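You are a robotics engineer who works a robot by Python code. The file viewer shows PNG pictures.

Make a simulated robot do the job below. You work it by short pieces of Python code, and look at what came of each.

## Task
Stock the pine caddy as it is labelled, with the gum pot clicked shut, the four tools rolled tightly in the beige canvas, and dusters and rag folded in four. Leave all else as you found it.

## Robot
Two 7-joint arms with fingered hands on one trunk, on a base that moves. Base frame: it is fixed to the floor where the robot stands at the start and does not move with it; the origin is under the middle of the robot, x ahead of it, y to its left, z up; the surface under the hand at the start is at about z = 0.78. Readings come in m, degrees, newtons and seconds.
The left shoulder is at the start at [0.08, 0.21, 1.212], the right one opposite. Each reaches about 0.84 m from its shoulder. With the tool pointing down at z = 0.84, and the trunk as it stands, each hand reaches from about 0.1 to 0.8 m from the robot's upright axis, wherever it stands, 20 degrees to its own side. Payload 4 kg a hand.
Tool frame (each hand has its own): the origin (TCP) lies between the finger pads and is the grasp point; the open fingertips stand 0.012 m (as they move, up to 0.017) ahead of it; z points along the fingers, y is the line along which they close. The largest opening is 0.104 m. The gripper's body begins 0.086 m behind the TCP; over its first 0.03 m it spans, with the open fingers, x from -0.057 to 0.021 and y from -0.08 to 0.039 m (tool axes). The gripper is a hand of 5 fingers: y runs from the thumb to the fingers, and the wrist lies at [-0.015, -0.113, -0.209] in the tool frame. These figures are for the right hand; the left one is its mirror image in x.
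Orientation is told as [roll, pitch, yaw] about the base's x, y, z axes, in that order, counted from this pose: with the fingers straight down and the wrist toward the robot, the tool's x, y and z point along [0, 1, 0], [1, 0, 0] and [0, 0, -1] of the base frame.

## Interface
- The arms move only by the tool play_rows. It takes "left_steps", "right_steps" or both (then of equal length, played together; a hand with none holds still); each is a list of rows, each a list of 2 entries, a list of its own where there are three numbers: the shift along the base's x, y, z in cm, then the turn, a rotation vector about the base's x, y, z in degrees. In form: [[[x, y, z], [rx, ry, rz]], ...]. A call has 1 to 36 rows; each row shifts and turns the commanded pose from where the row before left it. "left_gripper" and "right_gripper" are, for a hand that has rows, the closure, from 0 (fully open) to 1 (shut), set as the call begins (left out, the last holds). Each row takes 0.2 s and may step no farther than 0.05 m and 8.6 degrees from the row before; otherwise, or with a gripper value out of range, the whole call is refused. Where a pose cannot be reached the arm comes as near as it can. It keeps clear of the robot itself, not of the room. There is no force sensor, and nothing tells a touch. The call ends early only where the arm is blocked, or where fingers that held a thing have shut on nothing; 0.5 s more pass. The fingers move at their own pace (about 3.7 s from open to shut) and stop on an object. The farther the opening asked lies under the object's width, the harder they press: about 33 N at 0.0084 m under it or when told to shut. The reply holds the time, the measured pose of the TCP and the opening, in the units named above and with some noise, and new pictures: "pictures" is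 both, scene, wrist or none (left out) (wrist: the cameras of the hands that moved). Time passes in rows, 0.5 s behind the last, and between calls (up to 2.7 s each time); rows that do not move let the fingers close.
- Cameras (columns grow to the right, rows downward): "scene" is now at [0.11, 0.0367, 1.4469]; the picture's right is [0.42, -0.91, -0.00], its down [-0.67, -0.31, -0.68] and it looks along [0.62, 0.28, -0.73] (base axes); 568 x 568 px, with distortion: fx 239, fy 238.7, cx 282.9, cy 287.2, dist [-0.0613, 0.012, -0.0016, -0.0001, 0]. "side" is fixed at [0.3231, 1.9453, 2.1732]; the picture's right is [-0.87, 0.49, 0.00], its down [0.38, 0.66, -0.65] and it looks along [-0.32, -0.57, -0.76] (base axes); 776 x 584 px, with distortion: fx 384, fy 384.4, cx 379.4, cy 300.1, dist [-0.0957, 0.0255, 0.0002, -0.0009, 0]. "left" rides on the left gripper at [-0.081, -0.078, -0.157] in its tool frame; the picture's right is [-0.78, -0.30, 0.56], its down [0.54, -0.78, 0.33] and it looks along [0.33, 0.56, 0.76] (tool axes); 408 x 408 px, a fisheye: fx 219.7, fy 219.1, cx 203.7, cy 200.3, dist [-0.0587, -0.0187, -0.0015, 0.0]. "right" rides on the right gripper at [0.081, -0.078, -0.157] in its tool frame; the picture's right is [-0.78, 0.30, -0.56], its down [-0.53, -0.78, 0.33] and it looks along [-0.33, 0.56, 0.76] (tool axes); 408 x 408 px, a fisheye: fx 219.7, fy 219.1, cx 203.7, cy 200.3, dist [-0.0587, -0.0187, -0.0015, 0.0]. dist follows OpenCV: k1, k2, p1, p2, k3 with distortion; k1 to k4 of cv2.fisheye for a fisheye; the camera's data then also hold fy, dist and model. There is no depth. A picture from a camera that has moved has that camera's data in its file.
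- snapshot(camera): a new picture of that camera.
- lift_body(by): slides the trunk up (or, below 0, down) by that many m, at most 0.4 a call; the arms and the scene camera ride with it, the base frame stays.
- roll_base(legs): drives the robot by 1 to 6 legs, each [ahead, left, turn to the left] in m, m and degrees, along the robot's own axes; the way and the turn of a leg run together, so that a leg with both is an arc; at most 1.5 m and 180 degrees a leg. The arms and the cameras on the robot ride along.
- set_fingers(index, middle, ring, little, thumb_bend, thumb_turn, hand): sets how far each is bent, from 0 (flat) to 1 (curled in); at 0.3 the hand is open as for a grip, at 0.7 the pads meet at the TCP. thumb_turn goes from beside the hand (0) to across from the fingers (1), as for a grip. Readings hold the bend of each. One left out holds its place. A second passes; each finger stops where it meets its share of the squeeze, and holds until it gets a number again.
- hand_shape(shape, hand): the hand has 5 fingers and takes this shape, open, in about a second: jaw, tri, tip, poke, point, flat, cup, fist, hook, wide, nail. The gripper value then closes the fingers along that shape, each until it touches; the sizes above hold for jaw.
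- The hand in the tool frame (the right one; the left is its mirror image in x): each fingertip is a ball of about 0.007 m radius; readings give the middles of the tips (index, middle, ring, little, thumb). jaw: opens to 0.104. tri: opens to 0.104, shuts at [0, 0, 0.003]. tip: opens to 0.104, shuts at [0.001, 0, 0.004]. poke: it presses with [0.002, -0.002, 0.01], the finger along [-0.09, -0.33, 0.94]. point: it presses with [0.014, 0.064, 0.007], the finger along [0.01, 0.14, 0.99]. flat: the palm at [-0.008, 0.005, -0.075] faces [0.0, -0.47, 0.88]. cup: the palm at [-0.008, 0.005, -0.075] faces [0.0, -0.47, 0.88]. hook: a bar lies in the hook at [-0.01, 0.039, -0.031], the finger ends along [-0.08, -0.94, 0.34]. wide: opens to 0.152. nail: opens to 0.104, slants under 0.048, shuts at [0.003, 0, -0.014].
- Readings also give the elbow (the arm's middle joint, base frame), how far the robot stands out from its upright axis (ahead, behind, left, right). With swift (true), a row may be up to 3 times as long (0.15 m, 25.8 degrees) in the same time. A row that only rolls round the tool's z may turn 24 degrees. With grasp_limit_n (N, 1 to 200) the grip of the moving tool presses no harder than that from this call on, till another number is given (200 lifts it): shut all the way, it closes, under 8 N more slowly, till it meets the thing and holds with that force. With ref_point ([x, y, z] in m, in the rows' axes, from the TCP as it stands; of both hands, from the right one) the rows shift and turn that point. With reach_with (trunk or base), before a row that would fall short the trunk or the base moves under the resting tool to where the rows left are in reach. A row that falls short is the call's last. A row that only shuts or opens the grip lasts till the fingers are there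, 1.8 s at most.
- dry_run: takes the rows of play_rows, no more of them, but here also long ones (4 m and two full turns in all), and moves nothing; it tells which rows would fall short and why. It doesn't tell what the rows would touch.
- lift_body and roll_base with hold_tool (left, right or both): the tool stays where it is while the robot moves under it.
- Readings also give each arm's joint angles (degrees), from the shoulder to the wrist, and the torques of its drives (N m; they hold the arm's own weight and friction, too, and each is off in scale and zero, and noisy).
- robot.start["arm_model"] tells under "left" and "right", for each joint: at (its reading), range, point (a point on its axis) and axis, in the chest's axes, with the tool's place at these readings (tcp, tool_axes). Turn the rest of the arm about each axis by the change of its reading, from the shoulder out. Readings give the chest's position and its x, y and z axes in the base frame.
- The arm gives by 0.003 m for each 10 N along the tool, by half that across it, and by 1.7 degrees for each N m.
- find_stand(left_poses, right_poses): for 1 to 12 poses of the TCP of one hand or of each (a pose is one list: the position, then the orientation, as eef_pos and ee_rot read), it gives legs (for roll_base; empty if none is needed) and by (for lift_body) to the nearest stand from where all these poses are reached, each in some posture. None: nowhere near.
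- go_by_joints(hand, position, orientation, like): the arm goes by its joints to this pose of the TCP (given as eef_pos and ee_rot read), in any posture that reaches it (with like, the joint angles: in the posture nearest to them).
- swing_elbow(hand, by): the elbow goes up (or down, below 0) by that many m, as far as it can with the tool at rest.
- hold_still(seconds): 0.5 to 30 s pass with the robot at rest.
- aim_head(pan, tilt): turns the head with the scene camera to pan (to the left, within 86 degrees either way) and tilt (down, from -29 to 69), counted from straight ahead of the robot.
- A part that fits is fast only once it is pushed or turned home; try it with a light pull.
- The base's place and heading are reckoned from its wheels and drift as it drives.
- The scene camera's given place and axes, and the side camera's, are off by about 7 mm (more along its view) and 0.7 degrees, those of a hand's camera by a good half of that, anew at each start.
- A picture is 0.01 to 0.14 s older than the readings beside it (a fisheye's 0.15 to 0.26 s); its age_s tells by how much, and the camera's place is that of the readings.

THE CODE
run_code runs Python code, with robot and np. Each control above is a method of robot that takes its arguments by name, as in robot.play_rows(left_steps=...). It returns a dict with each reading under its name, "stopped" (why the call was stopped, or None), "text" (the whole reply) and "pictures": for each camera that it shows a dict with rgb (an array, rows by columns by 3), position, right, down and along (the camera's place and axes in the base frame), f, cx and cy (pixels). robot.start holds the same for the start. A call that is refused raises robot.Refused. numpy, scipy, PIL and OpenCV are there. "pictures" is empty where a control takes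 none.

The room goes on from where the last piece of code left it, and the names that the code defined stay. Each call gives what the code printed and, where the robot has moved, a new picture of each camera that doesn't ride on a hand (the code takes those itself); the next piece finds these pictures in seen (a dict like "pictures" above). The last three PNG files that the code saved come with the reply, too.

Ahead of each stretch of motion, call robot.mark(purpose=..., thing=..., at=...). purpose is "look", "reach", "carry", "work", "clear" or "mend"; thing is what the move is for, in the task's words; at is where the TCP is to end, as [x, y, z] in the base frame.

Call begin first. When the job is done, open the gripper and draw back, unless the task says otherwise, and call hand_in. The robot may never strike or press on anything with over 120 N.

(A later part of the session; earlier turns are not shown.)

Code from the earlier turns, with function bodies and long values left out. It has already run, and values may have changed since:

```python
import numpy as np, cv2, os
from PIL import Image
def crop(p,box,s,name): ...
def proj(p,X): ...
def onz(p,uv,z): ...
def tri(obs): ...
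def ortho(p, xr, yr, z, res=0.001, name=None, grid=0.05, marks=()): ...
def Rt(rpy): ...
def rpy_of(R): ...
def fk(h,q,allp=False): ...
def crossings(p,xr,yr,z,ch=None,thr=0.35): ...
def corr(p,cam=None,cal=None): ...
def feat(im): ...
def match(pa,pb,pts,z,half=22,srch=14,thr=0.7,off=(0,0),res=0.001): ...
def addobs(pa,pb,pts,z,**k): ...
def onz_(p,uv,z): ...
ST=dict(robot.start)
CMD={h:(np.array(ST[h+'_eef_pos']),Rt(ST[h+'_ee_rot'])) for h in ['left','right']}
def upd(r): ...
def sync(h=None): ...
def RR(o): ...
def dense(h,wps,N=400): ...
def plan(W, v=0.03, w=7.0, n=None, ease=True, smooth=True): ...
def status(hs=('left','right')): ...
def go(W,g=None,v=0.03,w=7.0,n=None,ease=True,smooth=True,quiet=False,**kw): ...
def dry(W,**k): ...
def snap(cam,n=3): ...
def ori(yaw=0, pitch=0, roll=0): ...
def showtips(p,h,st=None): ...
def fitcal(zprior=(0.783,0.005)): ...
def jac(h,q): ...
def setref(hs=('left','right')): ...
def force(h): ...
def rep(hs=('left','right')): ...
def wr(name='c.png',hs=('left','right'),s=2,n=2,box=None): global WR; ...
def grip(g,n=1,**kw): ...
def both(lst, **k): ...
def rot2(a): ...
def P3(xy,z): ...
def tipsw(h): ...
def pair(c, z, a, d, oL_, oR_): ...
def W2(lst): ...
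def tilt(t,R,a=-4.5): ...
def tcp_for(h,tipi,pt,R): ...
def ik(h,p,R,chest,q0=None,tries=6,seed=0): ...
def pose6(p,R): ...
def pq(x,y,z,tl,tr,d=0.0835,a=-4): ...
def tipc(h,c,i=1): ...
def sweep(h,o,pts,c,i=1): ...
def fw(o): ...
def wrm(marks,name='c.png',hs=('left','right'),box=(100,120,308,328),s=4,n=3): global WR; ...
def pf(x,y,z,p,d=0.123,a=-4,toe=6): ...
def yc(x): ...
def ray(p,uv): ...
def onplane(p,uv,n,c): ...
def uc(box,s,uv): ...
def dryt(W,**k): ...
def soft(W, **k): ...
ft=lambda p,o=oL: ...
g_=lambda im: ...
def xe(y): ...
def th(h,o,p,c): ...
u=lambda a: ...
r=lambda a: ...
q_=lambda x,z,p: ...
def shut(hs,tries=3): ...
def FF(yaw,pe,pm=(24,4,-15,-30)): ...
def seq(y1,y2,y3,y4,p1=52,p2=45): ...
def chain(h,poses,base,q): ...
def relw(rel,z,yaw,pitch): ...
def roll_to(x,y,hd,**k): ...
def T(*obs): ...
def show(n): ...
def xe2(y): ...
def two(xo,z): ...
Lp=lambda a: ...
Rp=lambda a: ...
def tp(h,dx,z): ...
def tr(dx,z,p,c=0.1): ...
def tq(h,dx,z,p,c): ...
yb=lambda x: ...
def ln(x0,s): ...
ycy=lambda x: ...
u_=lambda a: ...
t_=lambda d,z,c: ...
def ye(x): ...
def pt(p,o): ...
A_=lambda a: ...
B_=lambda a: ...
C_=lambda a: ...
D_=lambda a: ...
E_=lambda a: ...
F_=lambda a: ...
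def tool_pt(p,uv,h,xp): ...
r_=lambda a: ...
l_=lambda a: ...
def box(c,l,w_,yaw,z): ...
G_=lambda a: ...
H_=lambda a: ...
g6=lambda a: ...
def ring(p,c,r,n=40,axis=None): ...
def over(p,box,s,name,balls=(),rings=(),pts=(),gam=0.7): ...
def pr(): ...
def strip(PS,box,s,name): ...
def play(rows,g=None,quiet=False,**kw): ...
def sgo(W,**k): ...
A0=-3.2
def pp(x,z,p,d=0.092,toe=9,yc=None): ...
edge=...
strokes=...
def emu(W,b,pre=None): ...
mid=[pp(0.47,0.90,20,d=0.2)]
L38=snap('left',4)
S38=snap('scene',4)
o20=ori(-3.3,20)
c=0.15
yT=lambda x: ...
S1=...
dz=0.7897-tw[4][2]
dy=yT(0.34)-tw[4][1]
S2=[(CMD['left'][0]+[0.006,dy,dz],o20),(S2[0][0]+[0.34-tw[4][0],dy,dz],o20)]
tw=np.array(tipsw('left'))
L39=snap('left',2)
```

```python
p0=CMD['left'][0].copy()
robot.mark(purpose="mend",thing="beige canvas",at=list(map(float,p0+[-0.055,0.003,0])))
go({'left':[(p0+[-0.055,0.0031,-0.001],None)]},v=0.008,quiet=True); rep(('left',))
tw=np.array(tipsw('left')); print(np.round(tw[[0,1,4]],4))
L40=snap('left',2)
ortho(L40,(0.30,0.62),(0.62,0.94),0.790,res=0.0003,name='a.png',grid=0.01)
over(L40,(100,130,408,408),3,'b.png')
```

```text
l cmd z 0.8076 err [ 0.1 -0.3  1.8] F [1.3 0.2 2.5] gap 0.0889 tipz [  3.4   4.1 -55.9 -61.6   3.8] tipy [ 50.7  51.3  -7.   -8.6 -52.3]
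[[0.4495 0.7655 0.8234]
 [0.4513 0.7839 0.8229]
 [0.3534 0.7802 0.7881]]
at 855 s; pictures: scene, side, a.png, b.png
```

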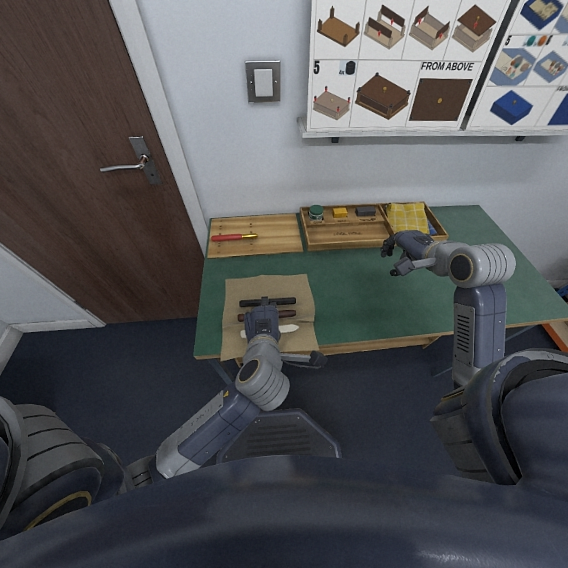

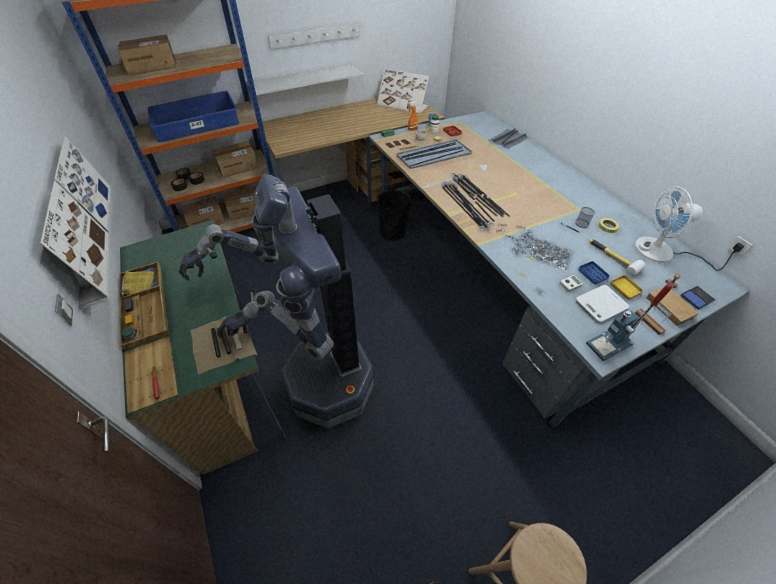

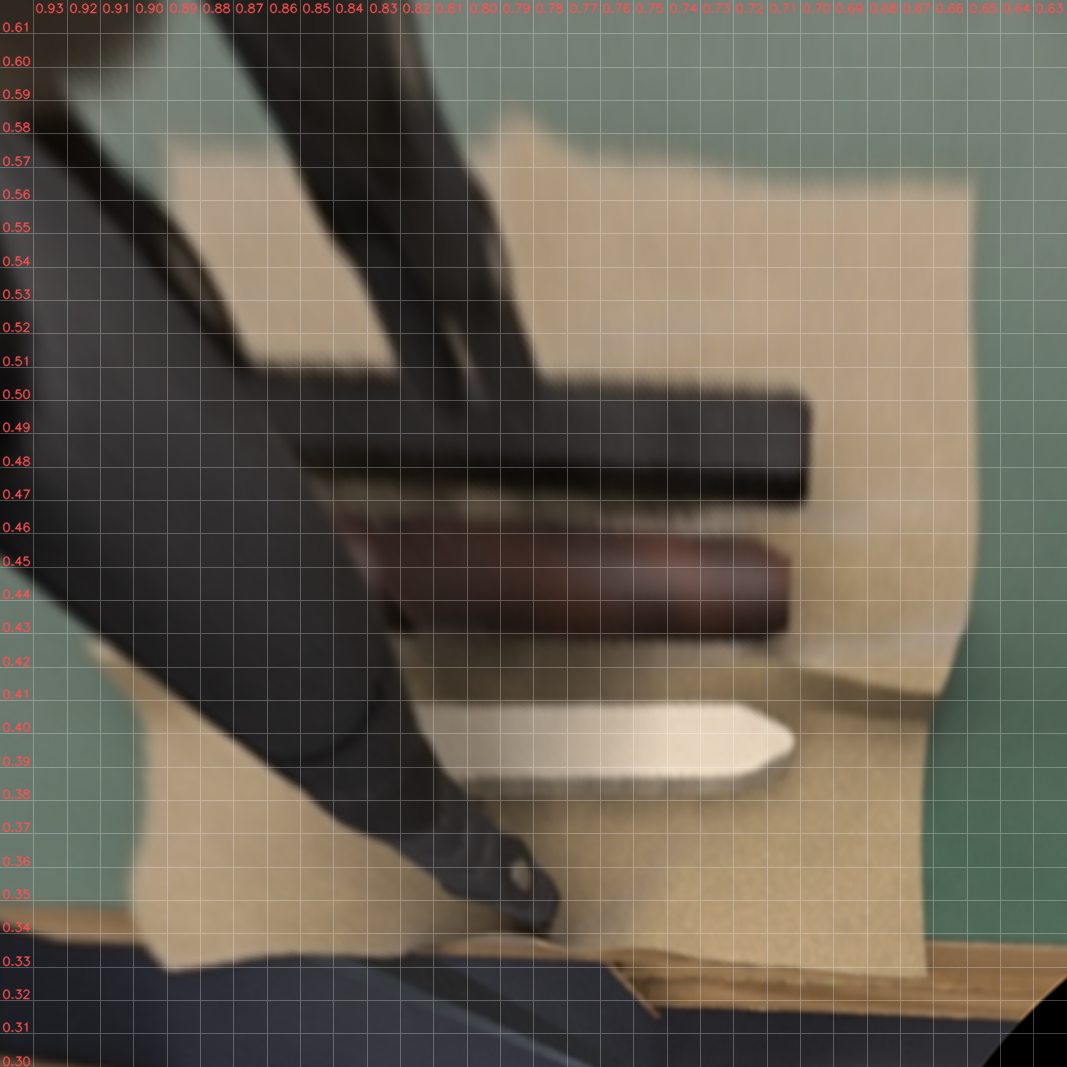

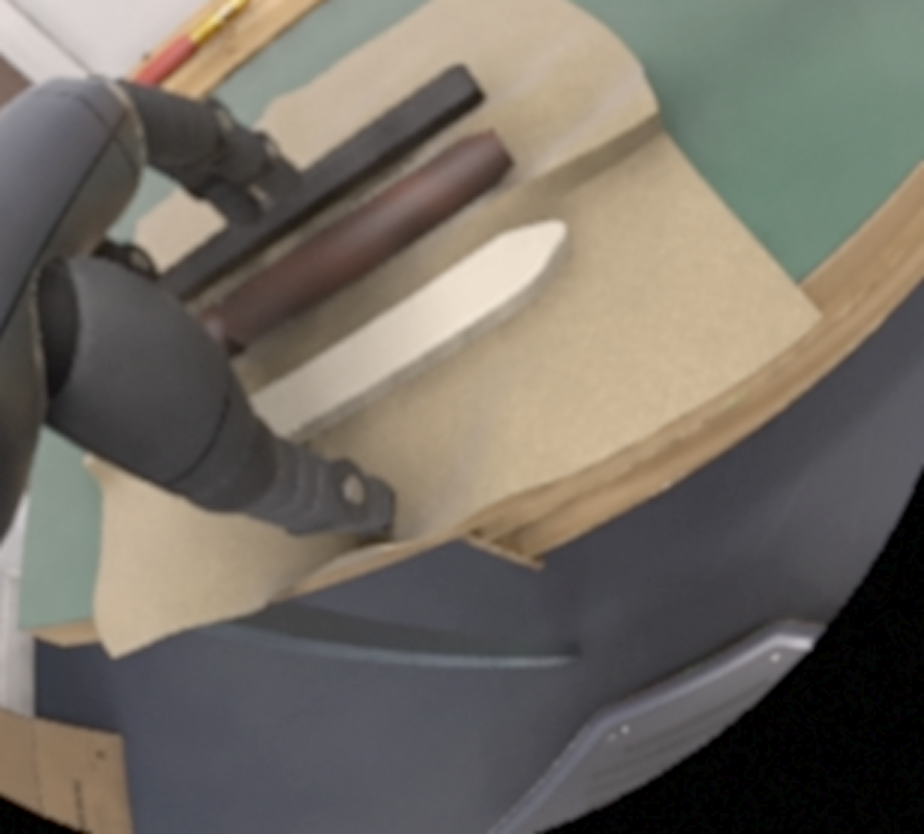

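```python
S41=snap('scene',2); R41=snap('right',2)
Image.fromarray(g_(ortho(S41,(0.29,0.62),(0.62,0.94),0.783,res=0.0004,grid=0.02))).save('a.png')
over(R41,(0,100,160,300),5,'b.png')
D41=snap('side',2); over(D41,(180,305,270,385),10,'c.png')
```

```text
at 855 s; pictures: a.png, b.png, c.png
```

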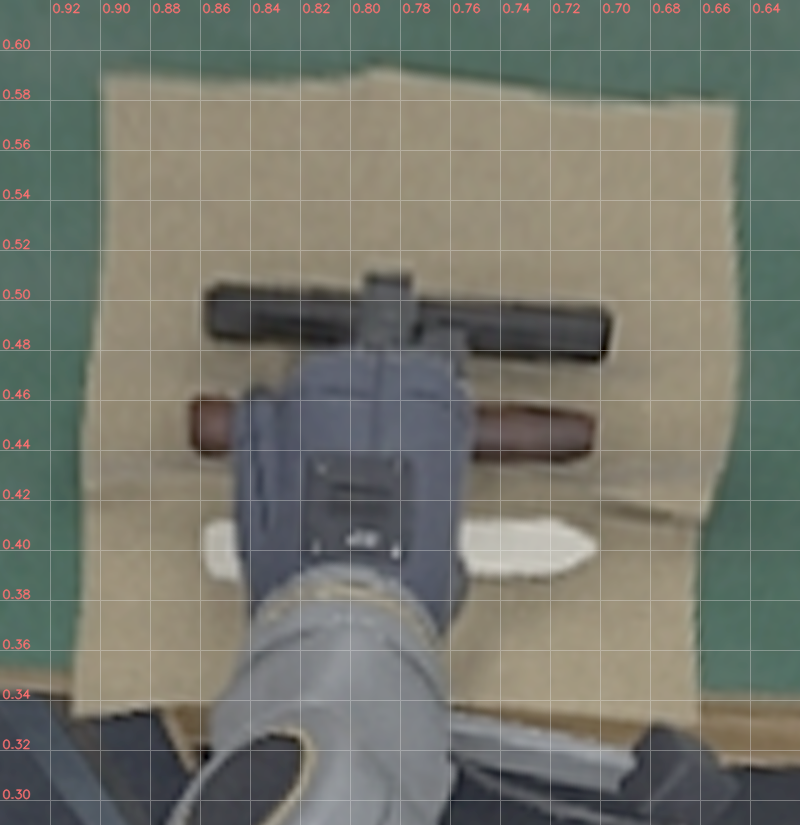

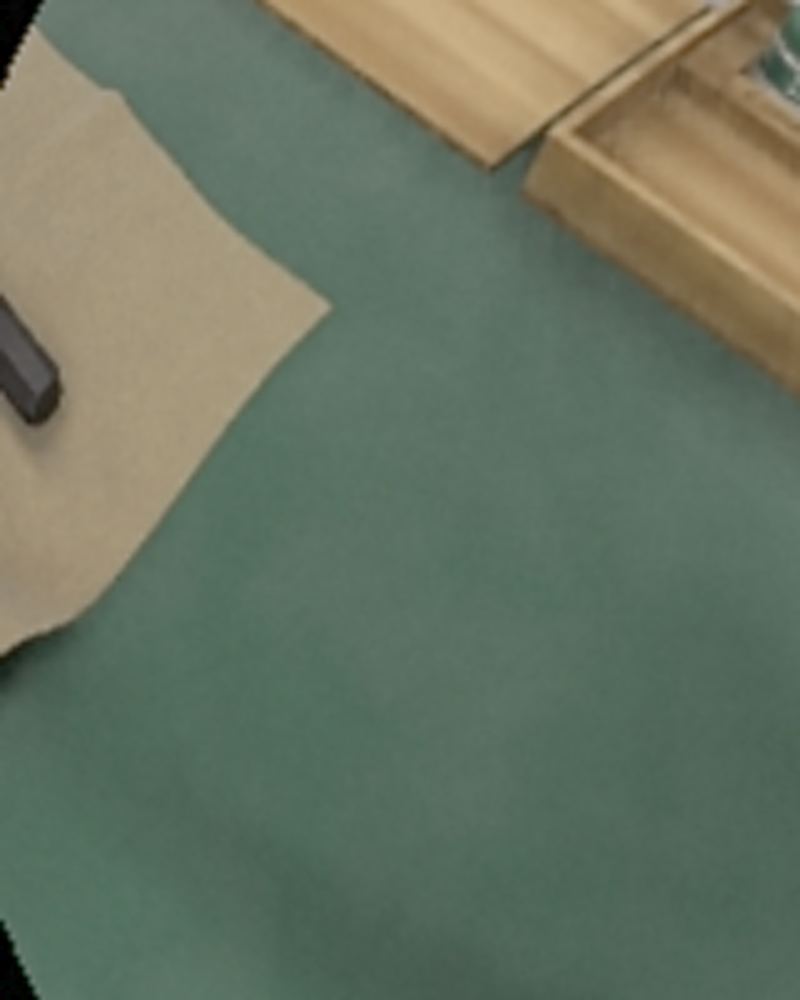

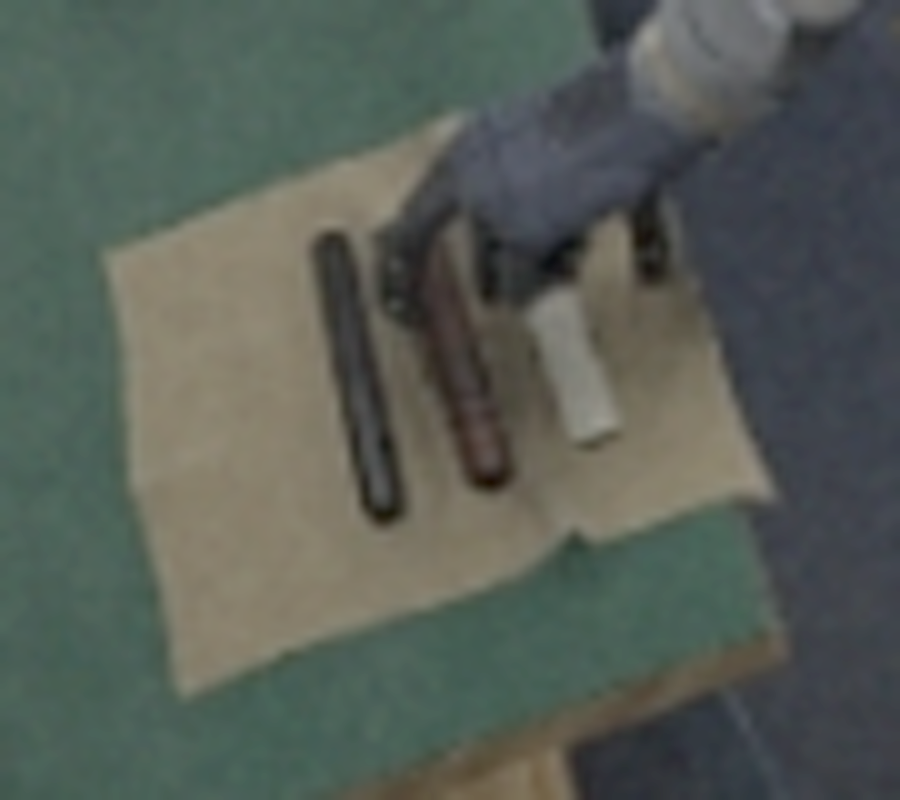

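```python
def fp(o,p,c): return (np.array(p)-o@np.array([0,0.0075+0.052*(1-c),0.004]),o)   # pose that puts the two finger tips' middle at p
def tp(o,p,c): return (np.array(p)-o@np.array([0,-(0.0075+0.052*(1-c)),0.003]),o)
oL=ori(A0-9,25); oR=ori(A0+9,25); c=0.3
Lp=[(CMD['left'][0]+[0,0.002,0.02],None),fp(oL,(0.41,0.86,0.845),c),fp(oL,(0.381,0.882,0.815),c),fp(oL,(0.381,0.882,0.797),c)]
Rp=[(np.array([0.45,0.50,0.905]),ori(2,18)),fp(oR,(0.40,0.63,0.85),c),fp(oR,(0.375,0.686,0.815),c),fp(oR,(0.375,0.686,0.797),c)]
W={'left':Lp,'right':Rp}
robot.mark(purpose="mend",thing="beige canvas",at=list(map(float,Lp[-1][0])))
sgo(W,g={'left':c,'right':c},v=0.025,w=5,grasp_limit_n=200)
print(np.round(tipsw('left')[[0,1,4]],4),np.round(tipsw('right')[[0,1,4]],4))
wr('c.png',s=2,n=1)
```

```text
left pos [0.3404, 0.8906, 0.7832] rot [-0.2, -25.0, -12.4] gap 0.0731 err mm [-0.1 -0.2  1.1] q [-28.3, -47.9, -8.8, 128.8, -55.1, -31.1, 57.1] tq [-0.1, -3.68, 0.4, 6.83, -0.47, 0.79, 0.05]
right pos [0.3336, 0.6823, 0.7825] rot [-0.1, -25.0, 6.0] gap 0.0716 err mm [-0.1  0.5  0.4] q [14.6, -55.2, -21.1, 128.1, 6.0, -14.8, -26.3] tq [0.34, -3.84, -1.84, 6.05, 0.01, 0.94, -0.14]
[[0.3794 0.8738 0.7981]
 [0.3817 0.8909 0.7972]
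 [0.3024 0.8989 0.7622]] [[0.3738 0.6966 0.7981]
 [0.3746 0.6787 0.7972]
 [0.2939 0.6779 0.7607]]
at 860 s; pictures: scene, side, c.png
```

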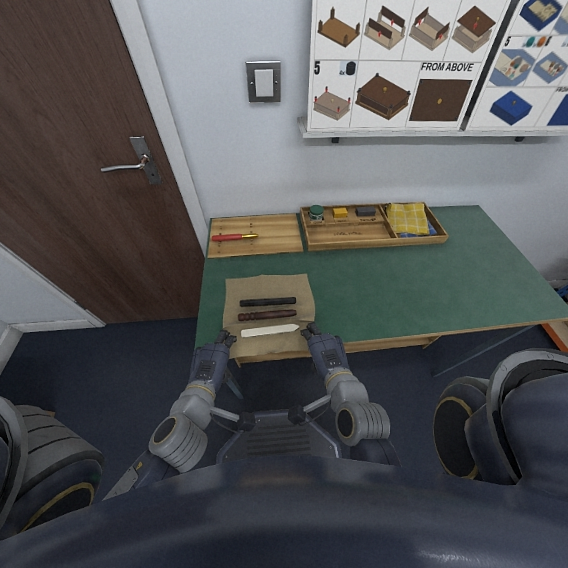

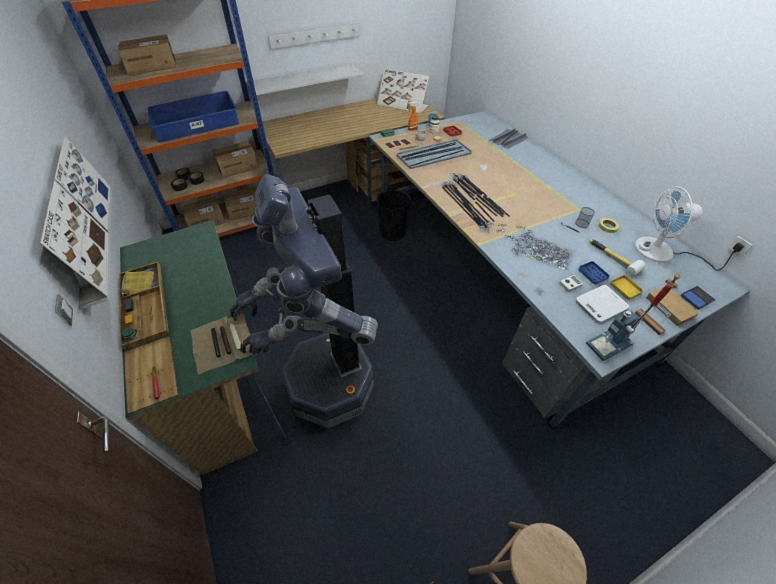

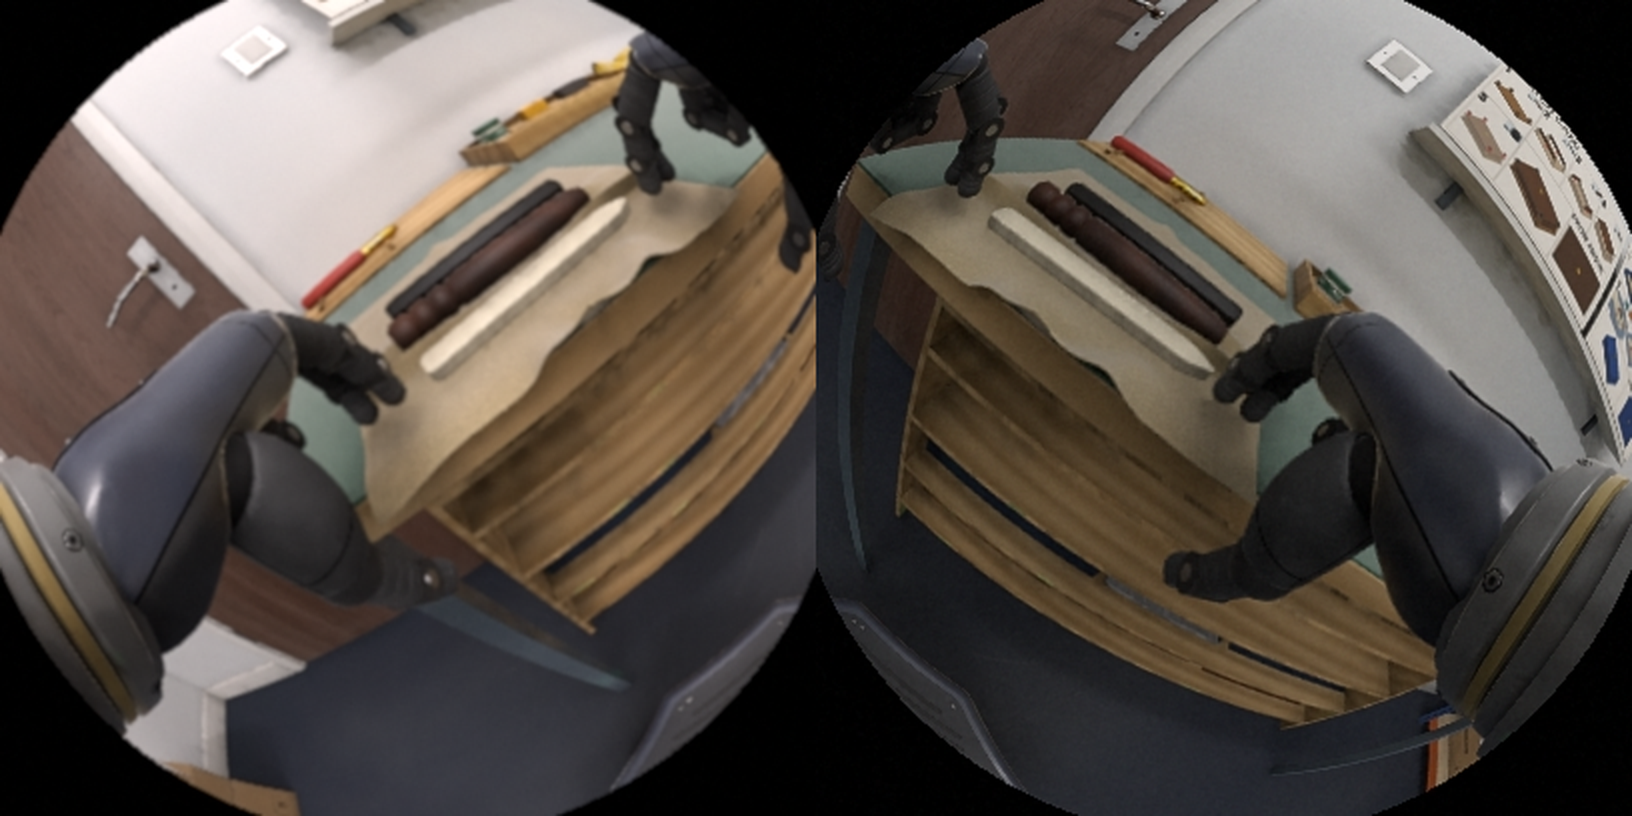

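```python
setref()
Lp=[fp(oL,(0.381,0.882,0.7850),c),fp(oL,(0.360,0.887,0.7850),c)]
Rp=[fp(oR,(0.375,0.686,0.7850),c),fp(oR,(0.349,0.684,0.7850),c)]
go({'left':Lp[:1],'right':Rp[:1]},v=0.006,quiet=True); rep()
go({'left':Lp[1:],'right':Rp[1:]},v=0.006,quiet=True); rep()
print(np.round(tipsw('left')[[0,1,4]],4),np.round(tipsw('right')[[0,1,4]],4))
wr('c.png',s=2,n=1)
S42=snap('scene',1); Image.fromarray(g_(ortho(S42,(0.29,0.62),(0.62,0.94),0.783,res=0.0004,grid=0.02))).save('a.png')
```

```text
l cmd z 0.7701 err [-0.8  0.1  2.3] F [-0.3 -0.6  2.3] gap 0.0734 tipz [  4.2   4.4 -55.2 -60.3   2.6] tipy [ 44.1  43.4  -6.7  -7.9 -44.1]
r cmd z 0.7701 err [-0.4  0.2  2.2] F [-0.8 -0.6  2.9] gap 0.0724 tipz [  3.4   4.3 -55.5 -61.8   2.9] tipy [ 44.2  44.1  -7.6  -8.3 -45.4]
l cmd z 0.7701 err [ 0.4 -0.3  2.7] F [ 5.7 -2.4  1.2] gap 0.0738 tipz [  5.1   4.1 -55.2 -60.3   2.7] tipy [ 42.4  43.   -6.7  -7.9 -45.2]
r cmd z 0.7701 err [1.1 0.3 1.9] F [6.8 1.7 0.5] gap 0.072 tipz [  3.7   3.  -55.5 -61.8   2.9] tipy [ 43.1  44.3  -7.6  -8.3 -45.4]
[[0.3575 0.8781 0.7864]
 [0.3614 0.8953 0.7875]
 [0.2813 0.9048 0.751 ]] [[0.3482 0.6932 0.7872]
 [0.3507 0.6765 0.7884]
 [0.2693 0.6758 0.7498]]
at 863 s; pictures: scene, side, c.png, a.png
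```

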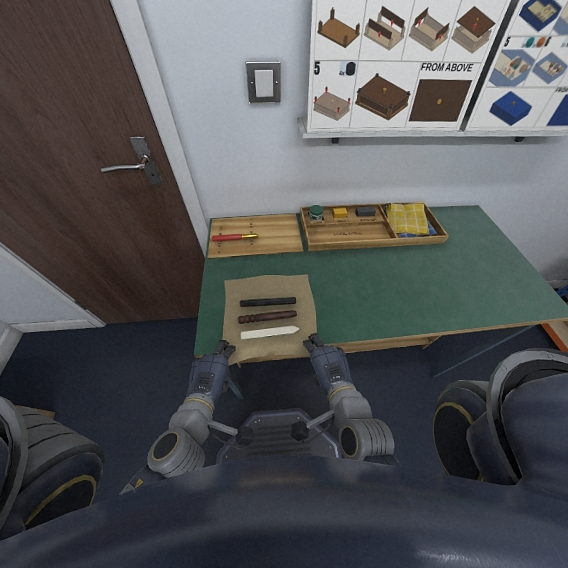

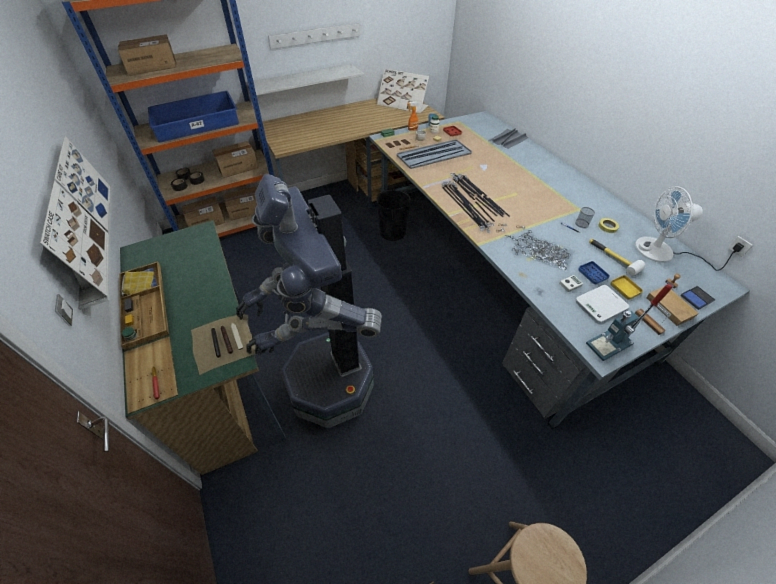

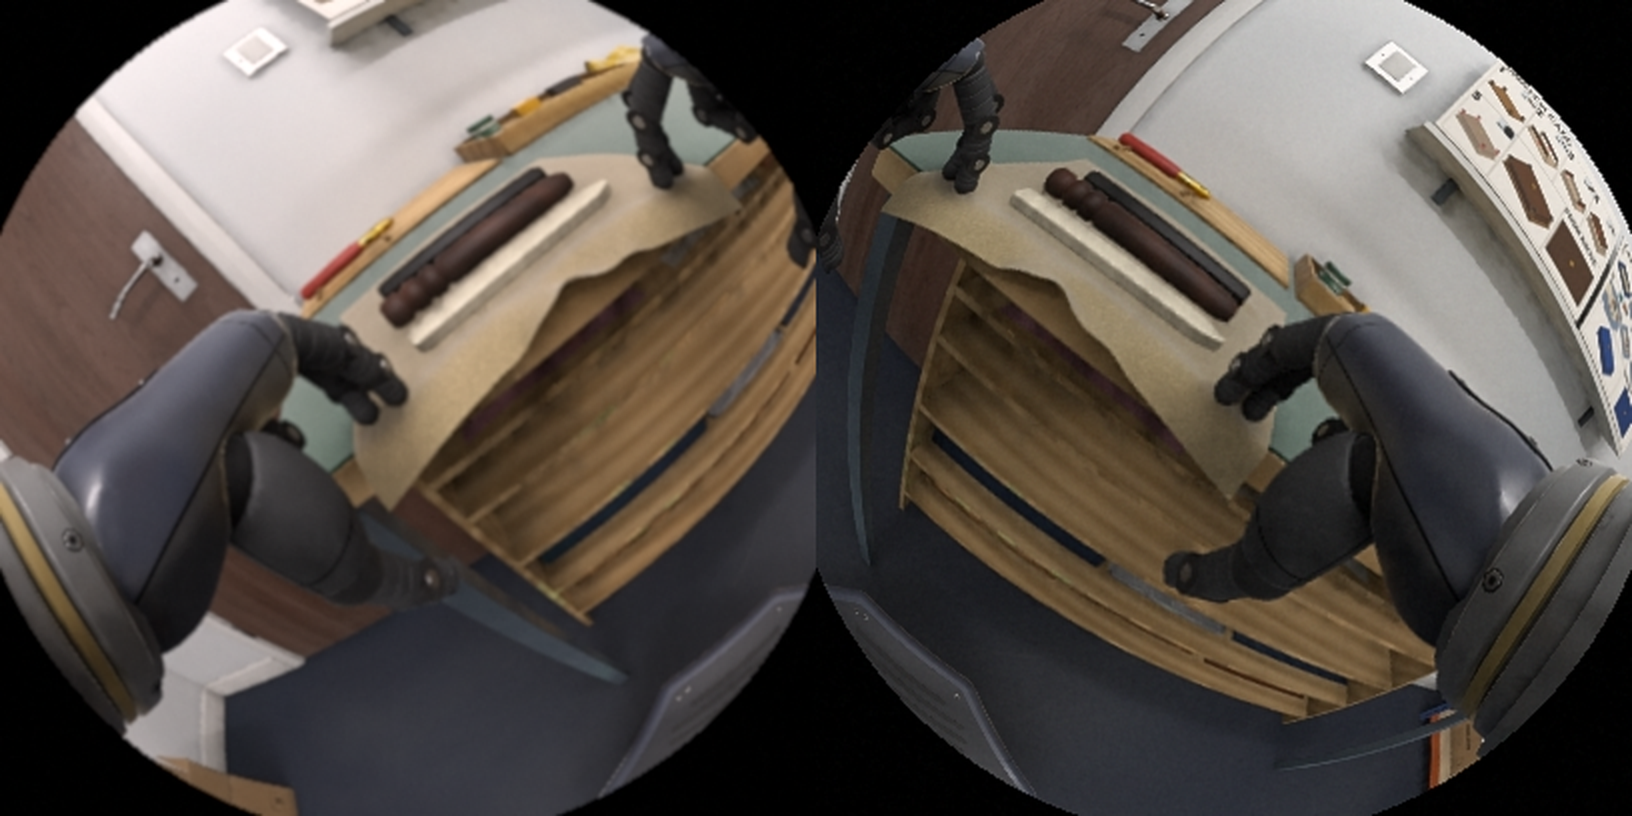

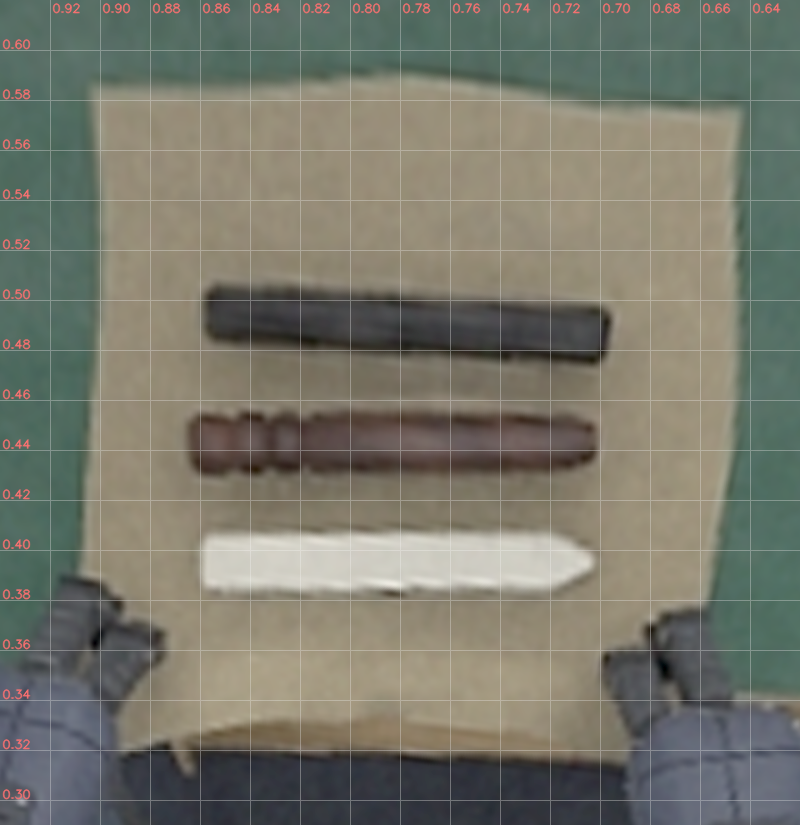

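```python
oC=ori(-3,1); c=0.27
robot.mark(purpose="work",thing="four tools",at=[0.457,0.781,0.796])
Lp=[(CMD['left'][0]+[0,0,0.02],None),(np.array([0.37,0.86,0.835]),ori(-9,14)),(np.array([0.455,0.79,0.835]),oC),(np.array([0.4615,0.7815,0.812]),oC)]
r0=CMD['right'][0]; Rp=[(r0+[0,0,0.012],None),(r0+[-0.004,-0.004,0.015],None),(r0+[-0.008,-0.008,0.016],None),(r0+[-0.010,-0.010,0.016],None)]
sgo({'left':Lp,'right':Rp},g={'left':c},v=0.025,w=5,grasp_limit_n=4)
L43=snap('left',2); tw=np.array(tipsw('left')); print(np.round(tw[[0,1,4]],4))
ortho(L43,(0.36,0.54),(0.66,0.90),0.792,res=0.00025,name='a.png',grid=0.01,marks=tw[[0,1,4]])
```

```text
left pos [0.4616, 0.782, 0.8133] rot [0.0, -1.2, -3.0] gap 0.0767 err mm [0.1 0.5 1.3] q [-26.2, 15.5, -14.7, 107.4, -20.4, -92.2, 35.3] tq [0.3, 7.08, 0.67, 5.49, -0.35, 0.68, -0.06]
right pos [0.2976, 0.6706, 0.7864] rot [0.0, -25.0, 5.9] gap 0.0716 err mm [-0.1  0.8  0.3] q [6.4, -63.6, -15.3, 130.4, 8.7, -6.9, -24.7] tq [-0.03, -5.11, -1.09, 6.24, 0.07, 1.08, -0.04]
[[0.5062 0.7711 0.81  ]
 [0.5076 0.7881 0.811 ]
 [0.4163 0.7846 0.8093]]
at 867 s; pictures: scene, side, a.png
```

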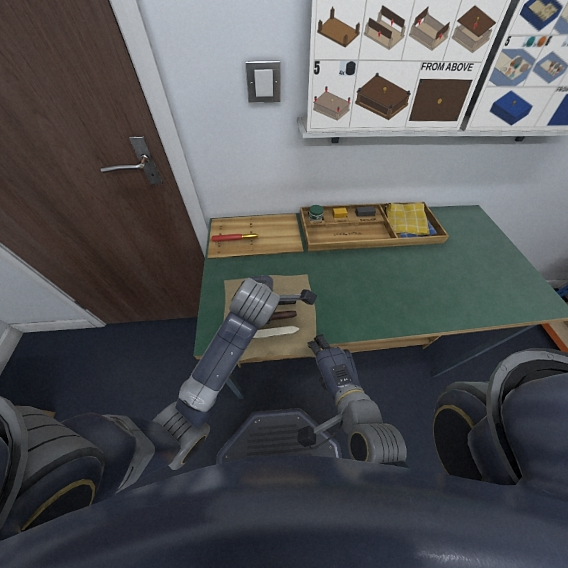

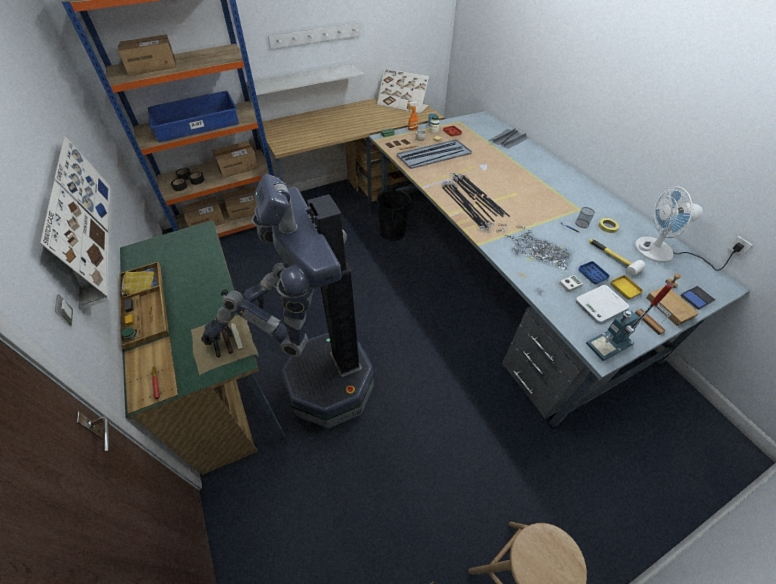

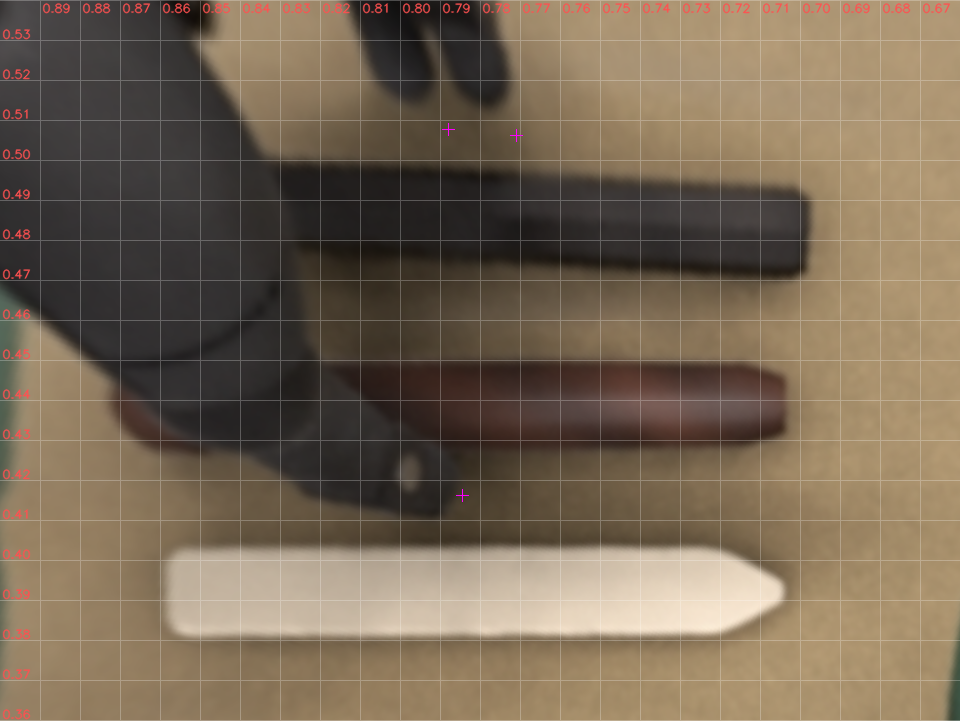

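```python
go({'left':[(np.array([0.4615,0.7815,0.7955]),oC)]},v=0.008,quiet=True); setref()
soft({'left':[(np.array([0.4572,0.7817,0.7955]),oC)]},g={'left':0.64},n=7,quiet=True); rep(('left',))
L44=snap('left',2); tw=np.array(tipsw('left')); print(np.round(tw[[0,1,4]],4))
ortho(L44,(0.36,0.54),(0.66,0.90),0.792,res=0.00025,name='a.png',grid=0.01,marks=tw[[0,1,4]])
R44=snap('right',2); over(R44,(60,50,260,230),5,'b.png')
```

```text
l cmd z 0.7955 err [-0.3 -0.1  1.1] F [0.5 0.  0.2] gap 0.0378 tipz [  4.4   3.5 -55.2 -62.4   2.9] tipy [ 25.6  25.7  -6.7  -8.  -27.4]
[[0.4821 0.7716 0.7927]
 [0.4831 0.7893 0.7936]
 [0.4296 0.7835 0.7931]]
at 871 s; pictures: scene, side, a.png, b.png
```

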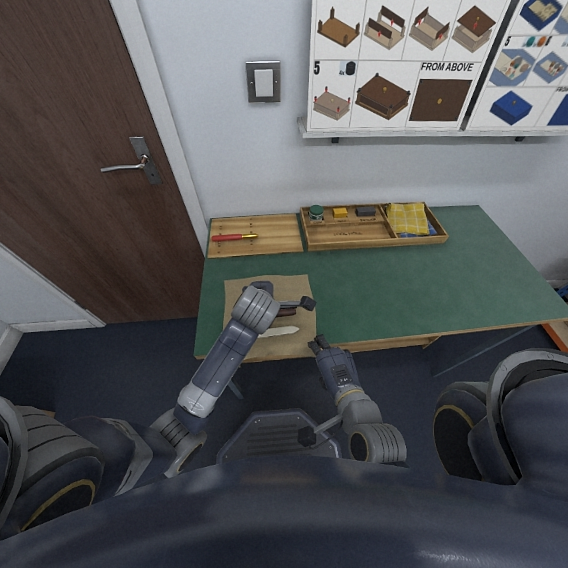

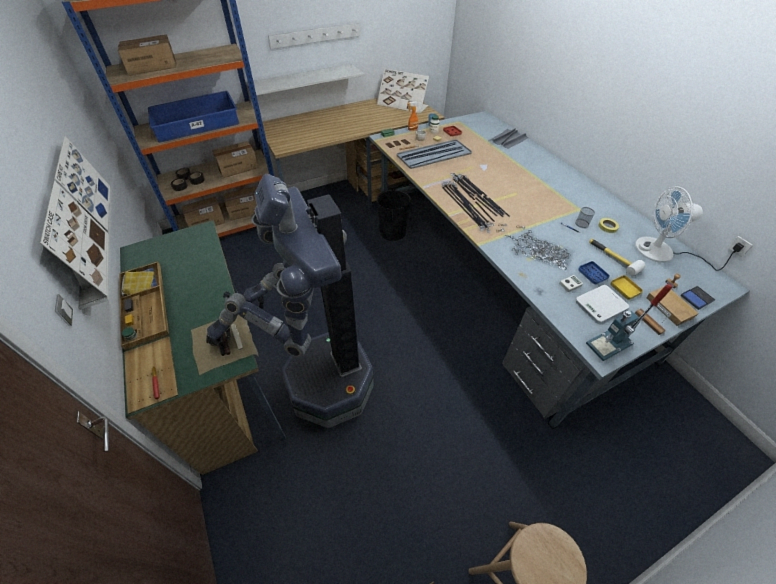

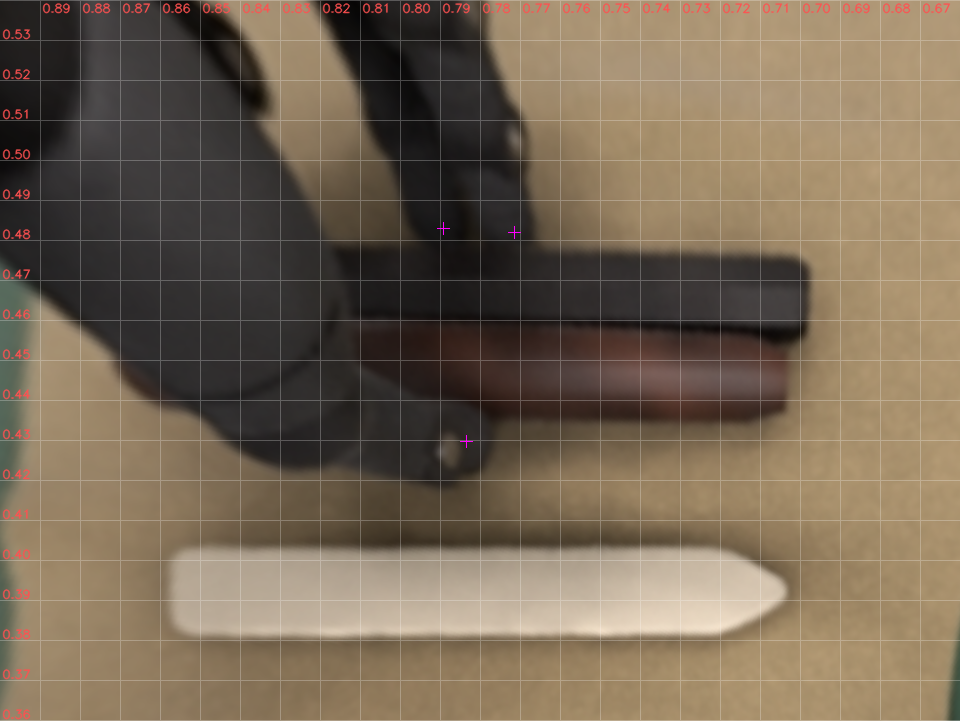

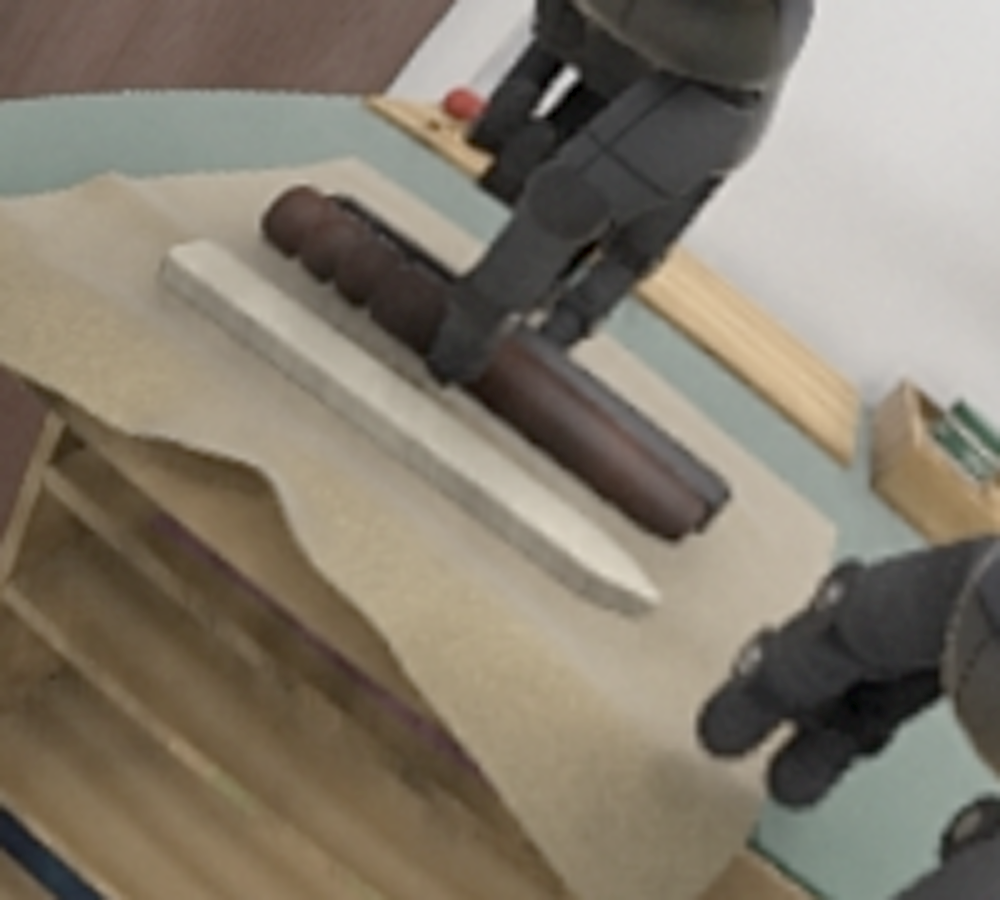

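```python
try: grip({'left':0.55})
except RuntimeError: pass
robot.mark(purpose="reach",thing="four tools",at=[0.759,0.860,0.799])
oF=ori(-2.3,3)
sgo({'left':[(np.array([0.4575,0.7817,0.826]),oC),(np.array([0.58,0.815,0.85]),oF),(np.array([0.74,0.856,0.842]),oF),(np.array([0.7585,0.8605,0.822]),oF)]},v=0.032,grasp_limit_n=8)
L45=snap('left',3); S45=snap('scene',2); tw=np.array(tipsw('left'))
Image.fromarray(g_(ortho(L45,(0.70,0.82),(0.76,0.96),0.799,res=0.0002,grid=0.01,marks=tw[[0,1,4]]))).save('b.png')
Image.fromarray(g_(ortho(S45,(0.29,0.62),(0.62,0.94),0.792,res=0.0004,grid=0.02))).save('a.png')
```

```text
left pos [0.7587, 0.8614, 0.8233] rot [-0.1, -2.8, -2.3] gap 0.0457 err mm [0.2 0.9 1.3] q [-8.7, 55.9, -3.9, 44.9, -5.7, -61.7, 14.0] tq [-0.78, 15.79, 0.1, 6.26, -0.2, 0.98, 0.03]
at 875 s; pictures: scene, side, b.png, a.png
```

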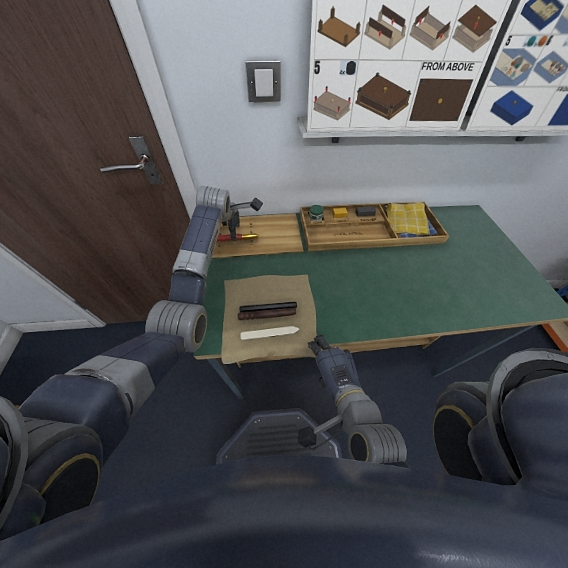

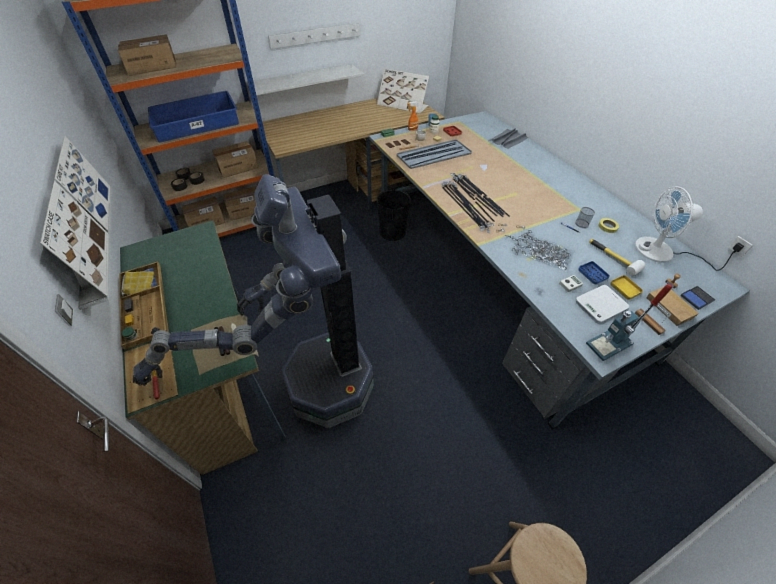

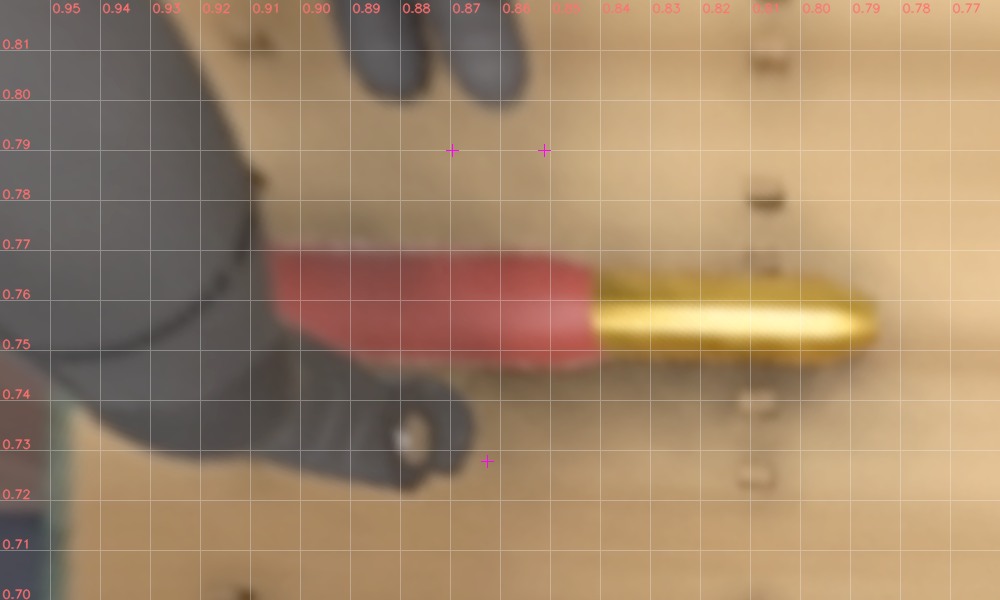

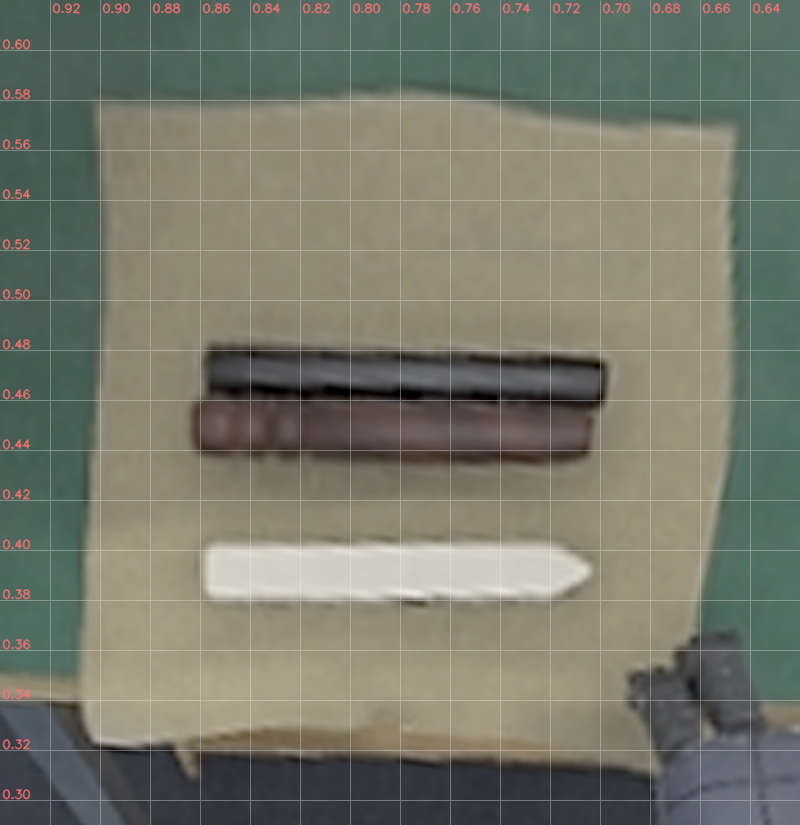

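```python
oF=ori(-2.0,2); setref()
go({'left':[(np.array([0.7582,0.8605,0.7985]),oF)]},g={'left':0.66},v=0.008,quiet=True); rep(('left',))
grip({'left':1.0},grasp_limit_n=8); rep(('left',))
if 0.014<ST['left_finger_gap']<0.023:
    robot.mark(purpose="carry",thing="four tools",at=[0.459,0.778,0.811])
    soft({'left':[(CMD['left'][0]+[0,0,0.012],None)]},v=0.006,quiet=True); rep(('left',))
L46=snap('left',3); tw=np.array(tipsw('left')); print(np.round(tw[[0,1,4]],4))
over(L46,(100,110,330,330),4,'a.png',balls=[(tw[0],0.007),(tw[1],0.007),(tw[4],0.007)])
Image.fromarray(g_(ortho(L46,(0.70,0.82),(0.76,0.96),0.811,res=0.0002,grid=0.01,marks=tw[[0,1,4]]))).save('b.png')
S46=snap('scene',3); Image.fromarray(g_(ortho(S46,(0.68,0.85),(0.74,0.98),0.811,res=0.0003,grid=0.01))).save('c.png')
```

```text
l cmd z 0.7985 err [-0.4 -0.1  0.3] F [ 0.2 -0.5 -0.6] gap 0.0356 tipz [  3.9   4.1 -55.2 -62.4   2.7] tipy [ 23.2  24.6  -6.7  -8.  -24.9]
l cmd z 0.7985 err [-0.3  0.2  0.1] F [ 1.  -0.5 -1.6] gap 0.0176 tipz [  3.1   3.5 -61.3 -66.8   3.2] tipy [ 14.5  14.3  -7.2  -6.7 -19. ]
l cmd z 0.8105 err [0.6 0.1 0.8] F [ 1.8 -0.6 -2.3] gap 0.0173 tipz [  3.1   3.5 -64.8 -70.3   3.2] tipy [ 14.5  14.3  -5.3  -6.3 -19. ]
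[[0.7731 0.8518 0.8088]
 [0.7735 0.8691 0.8084]
 [0.7399 0.8605 0.8074]]
at 879 s; pictures: scene, side, a.png, b.png, c.png
```

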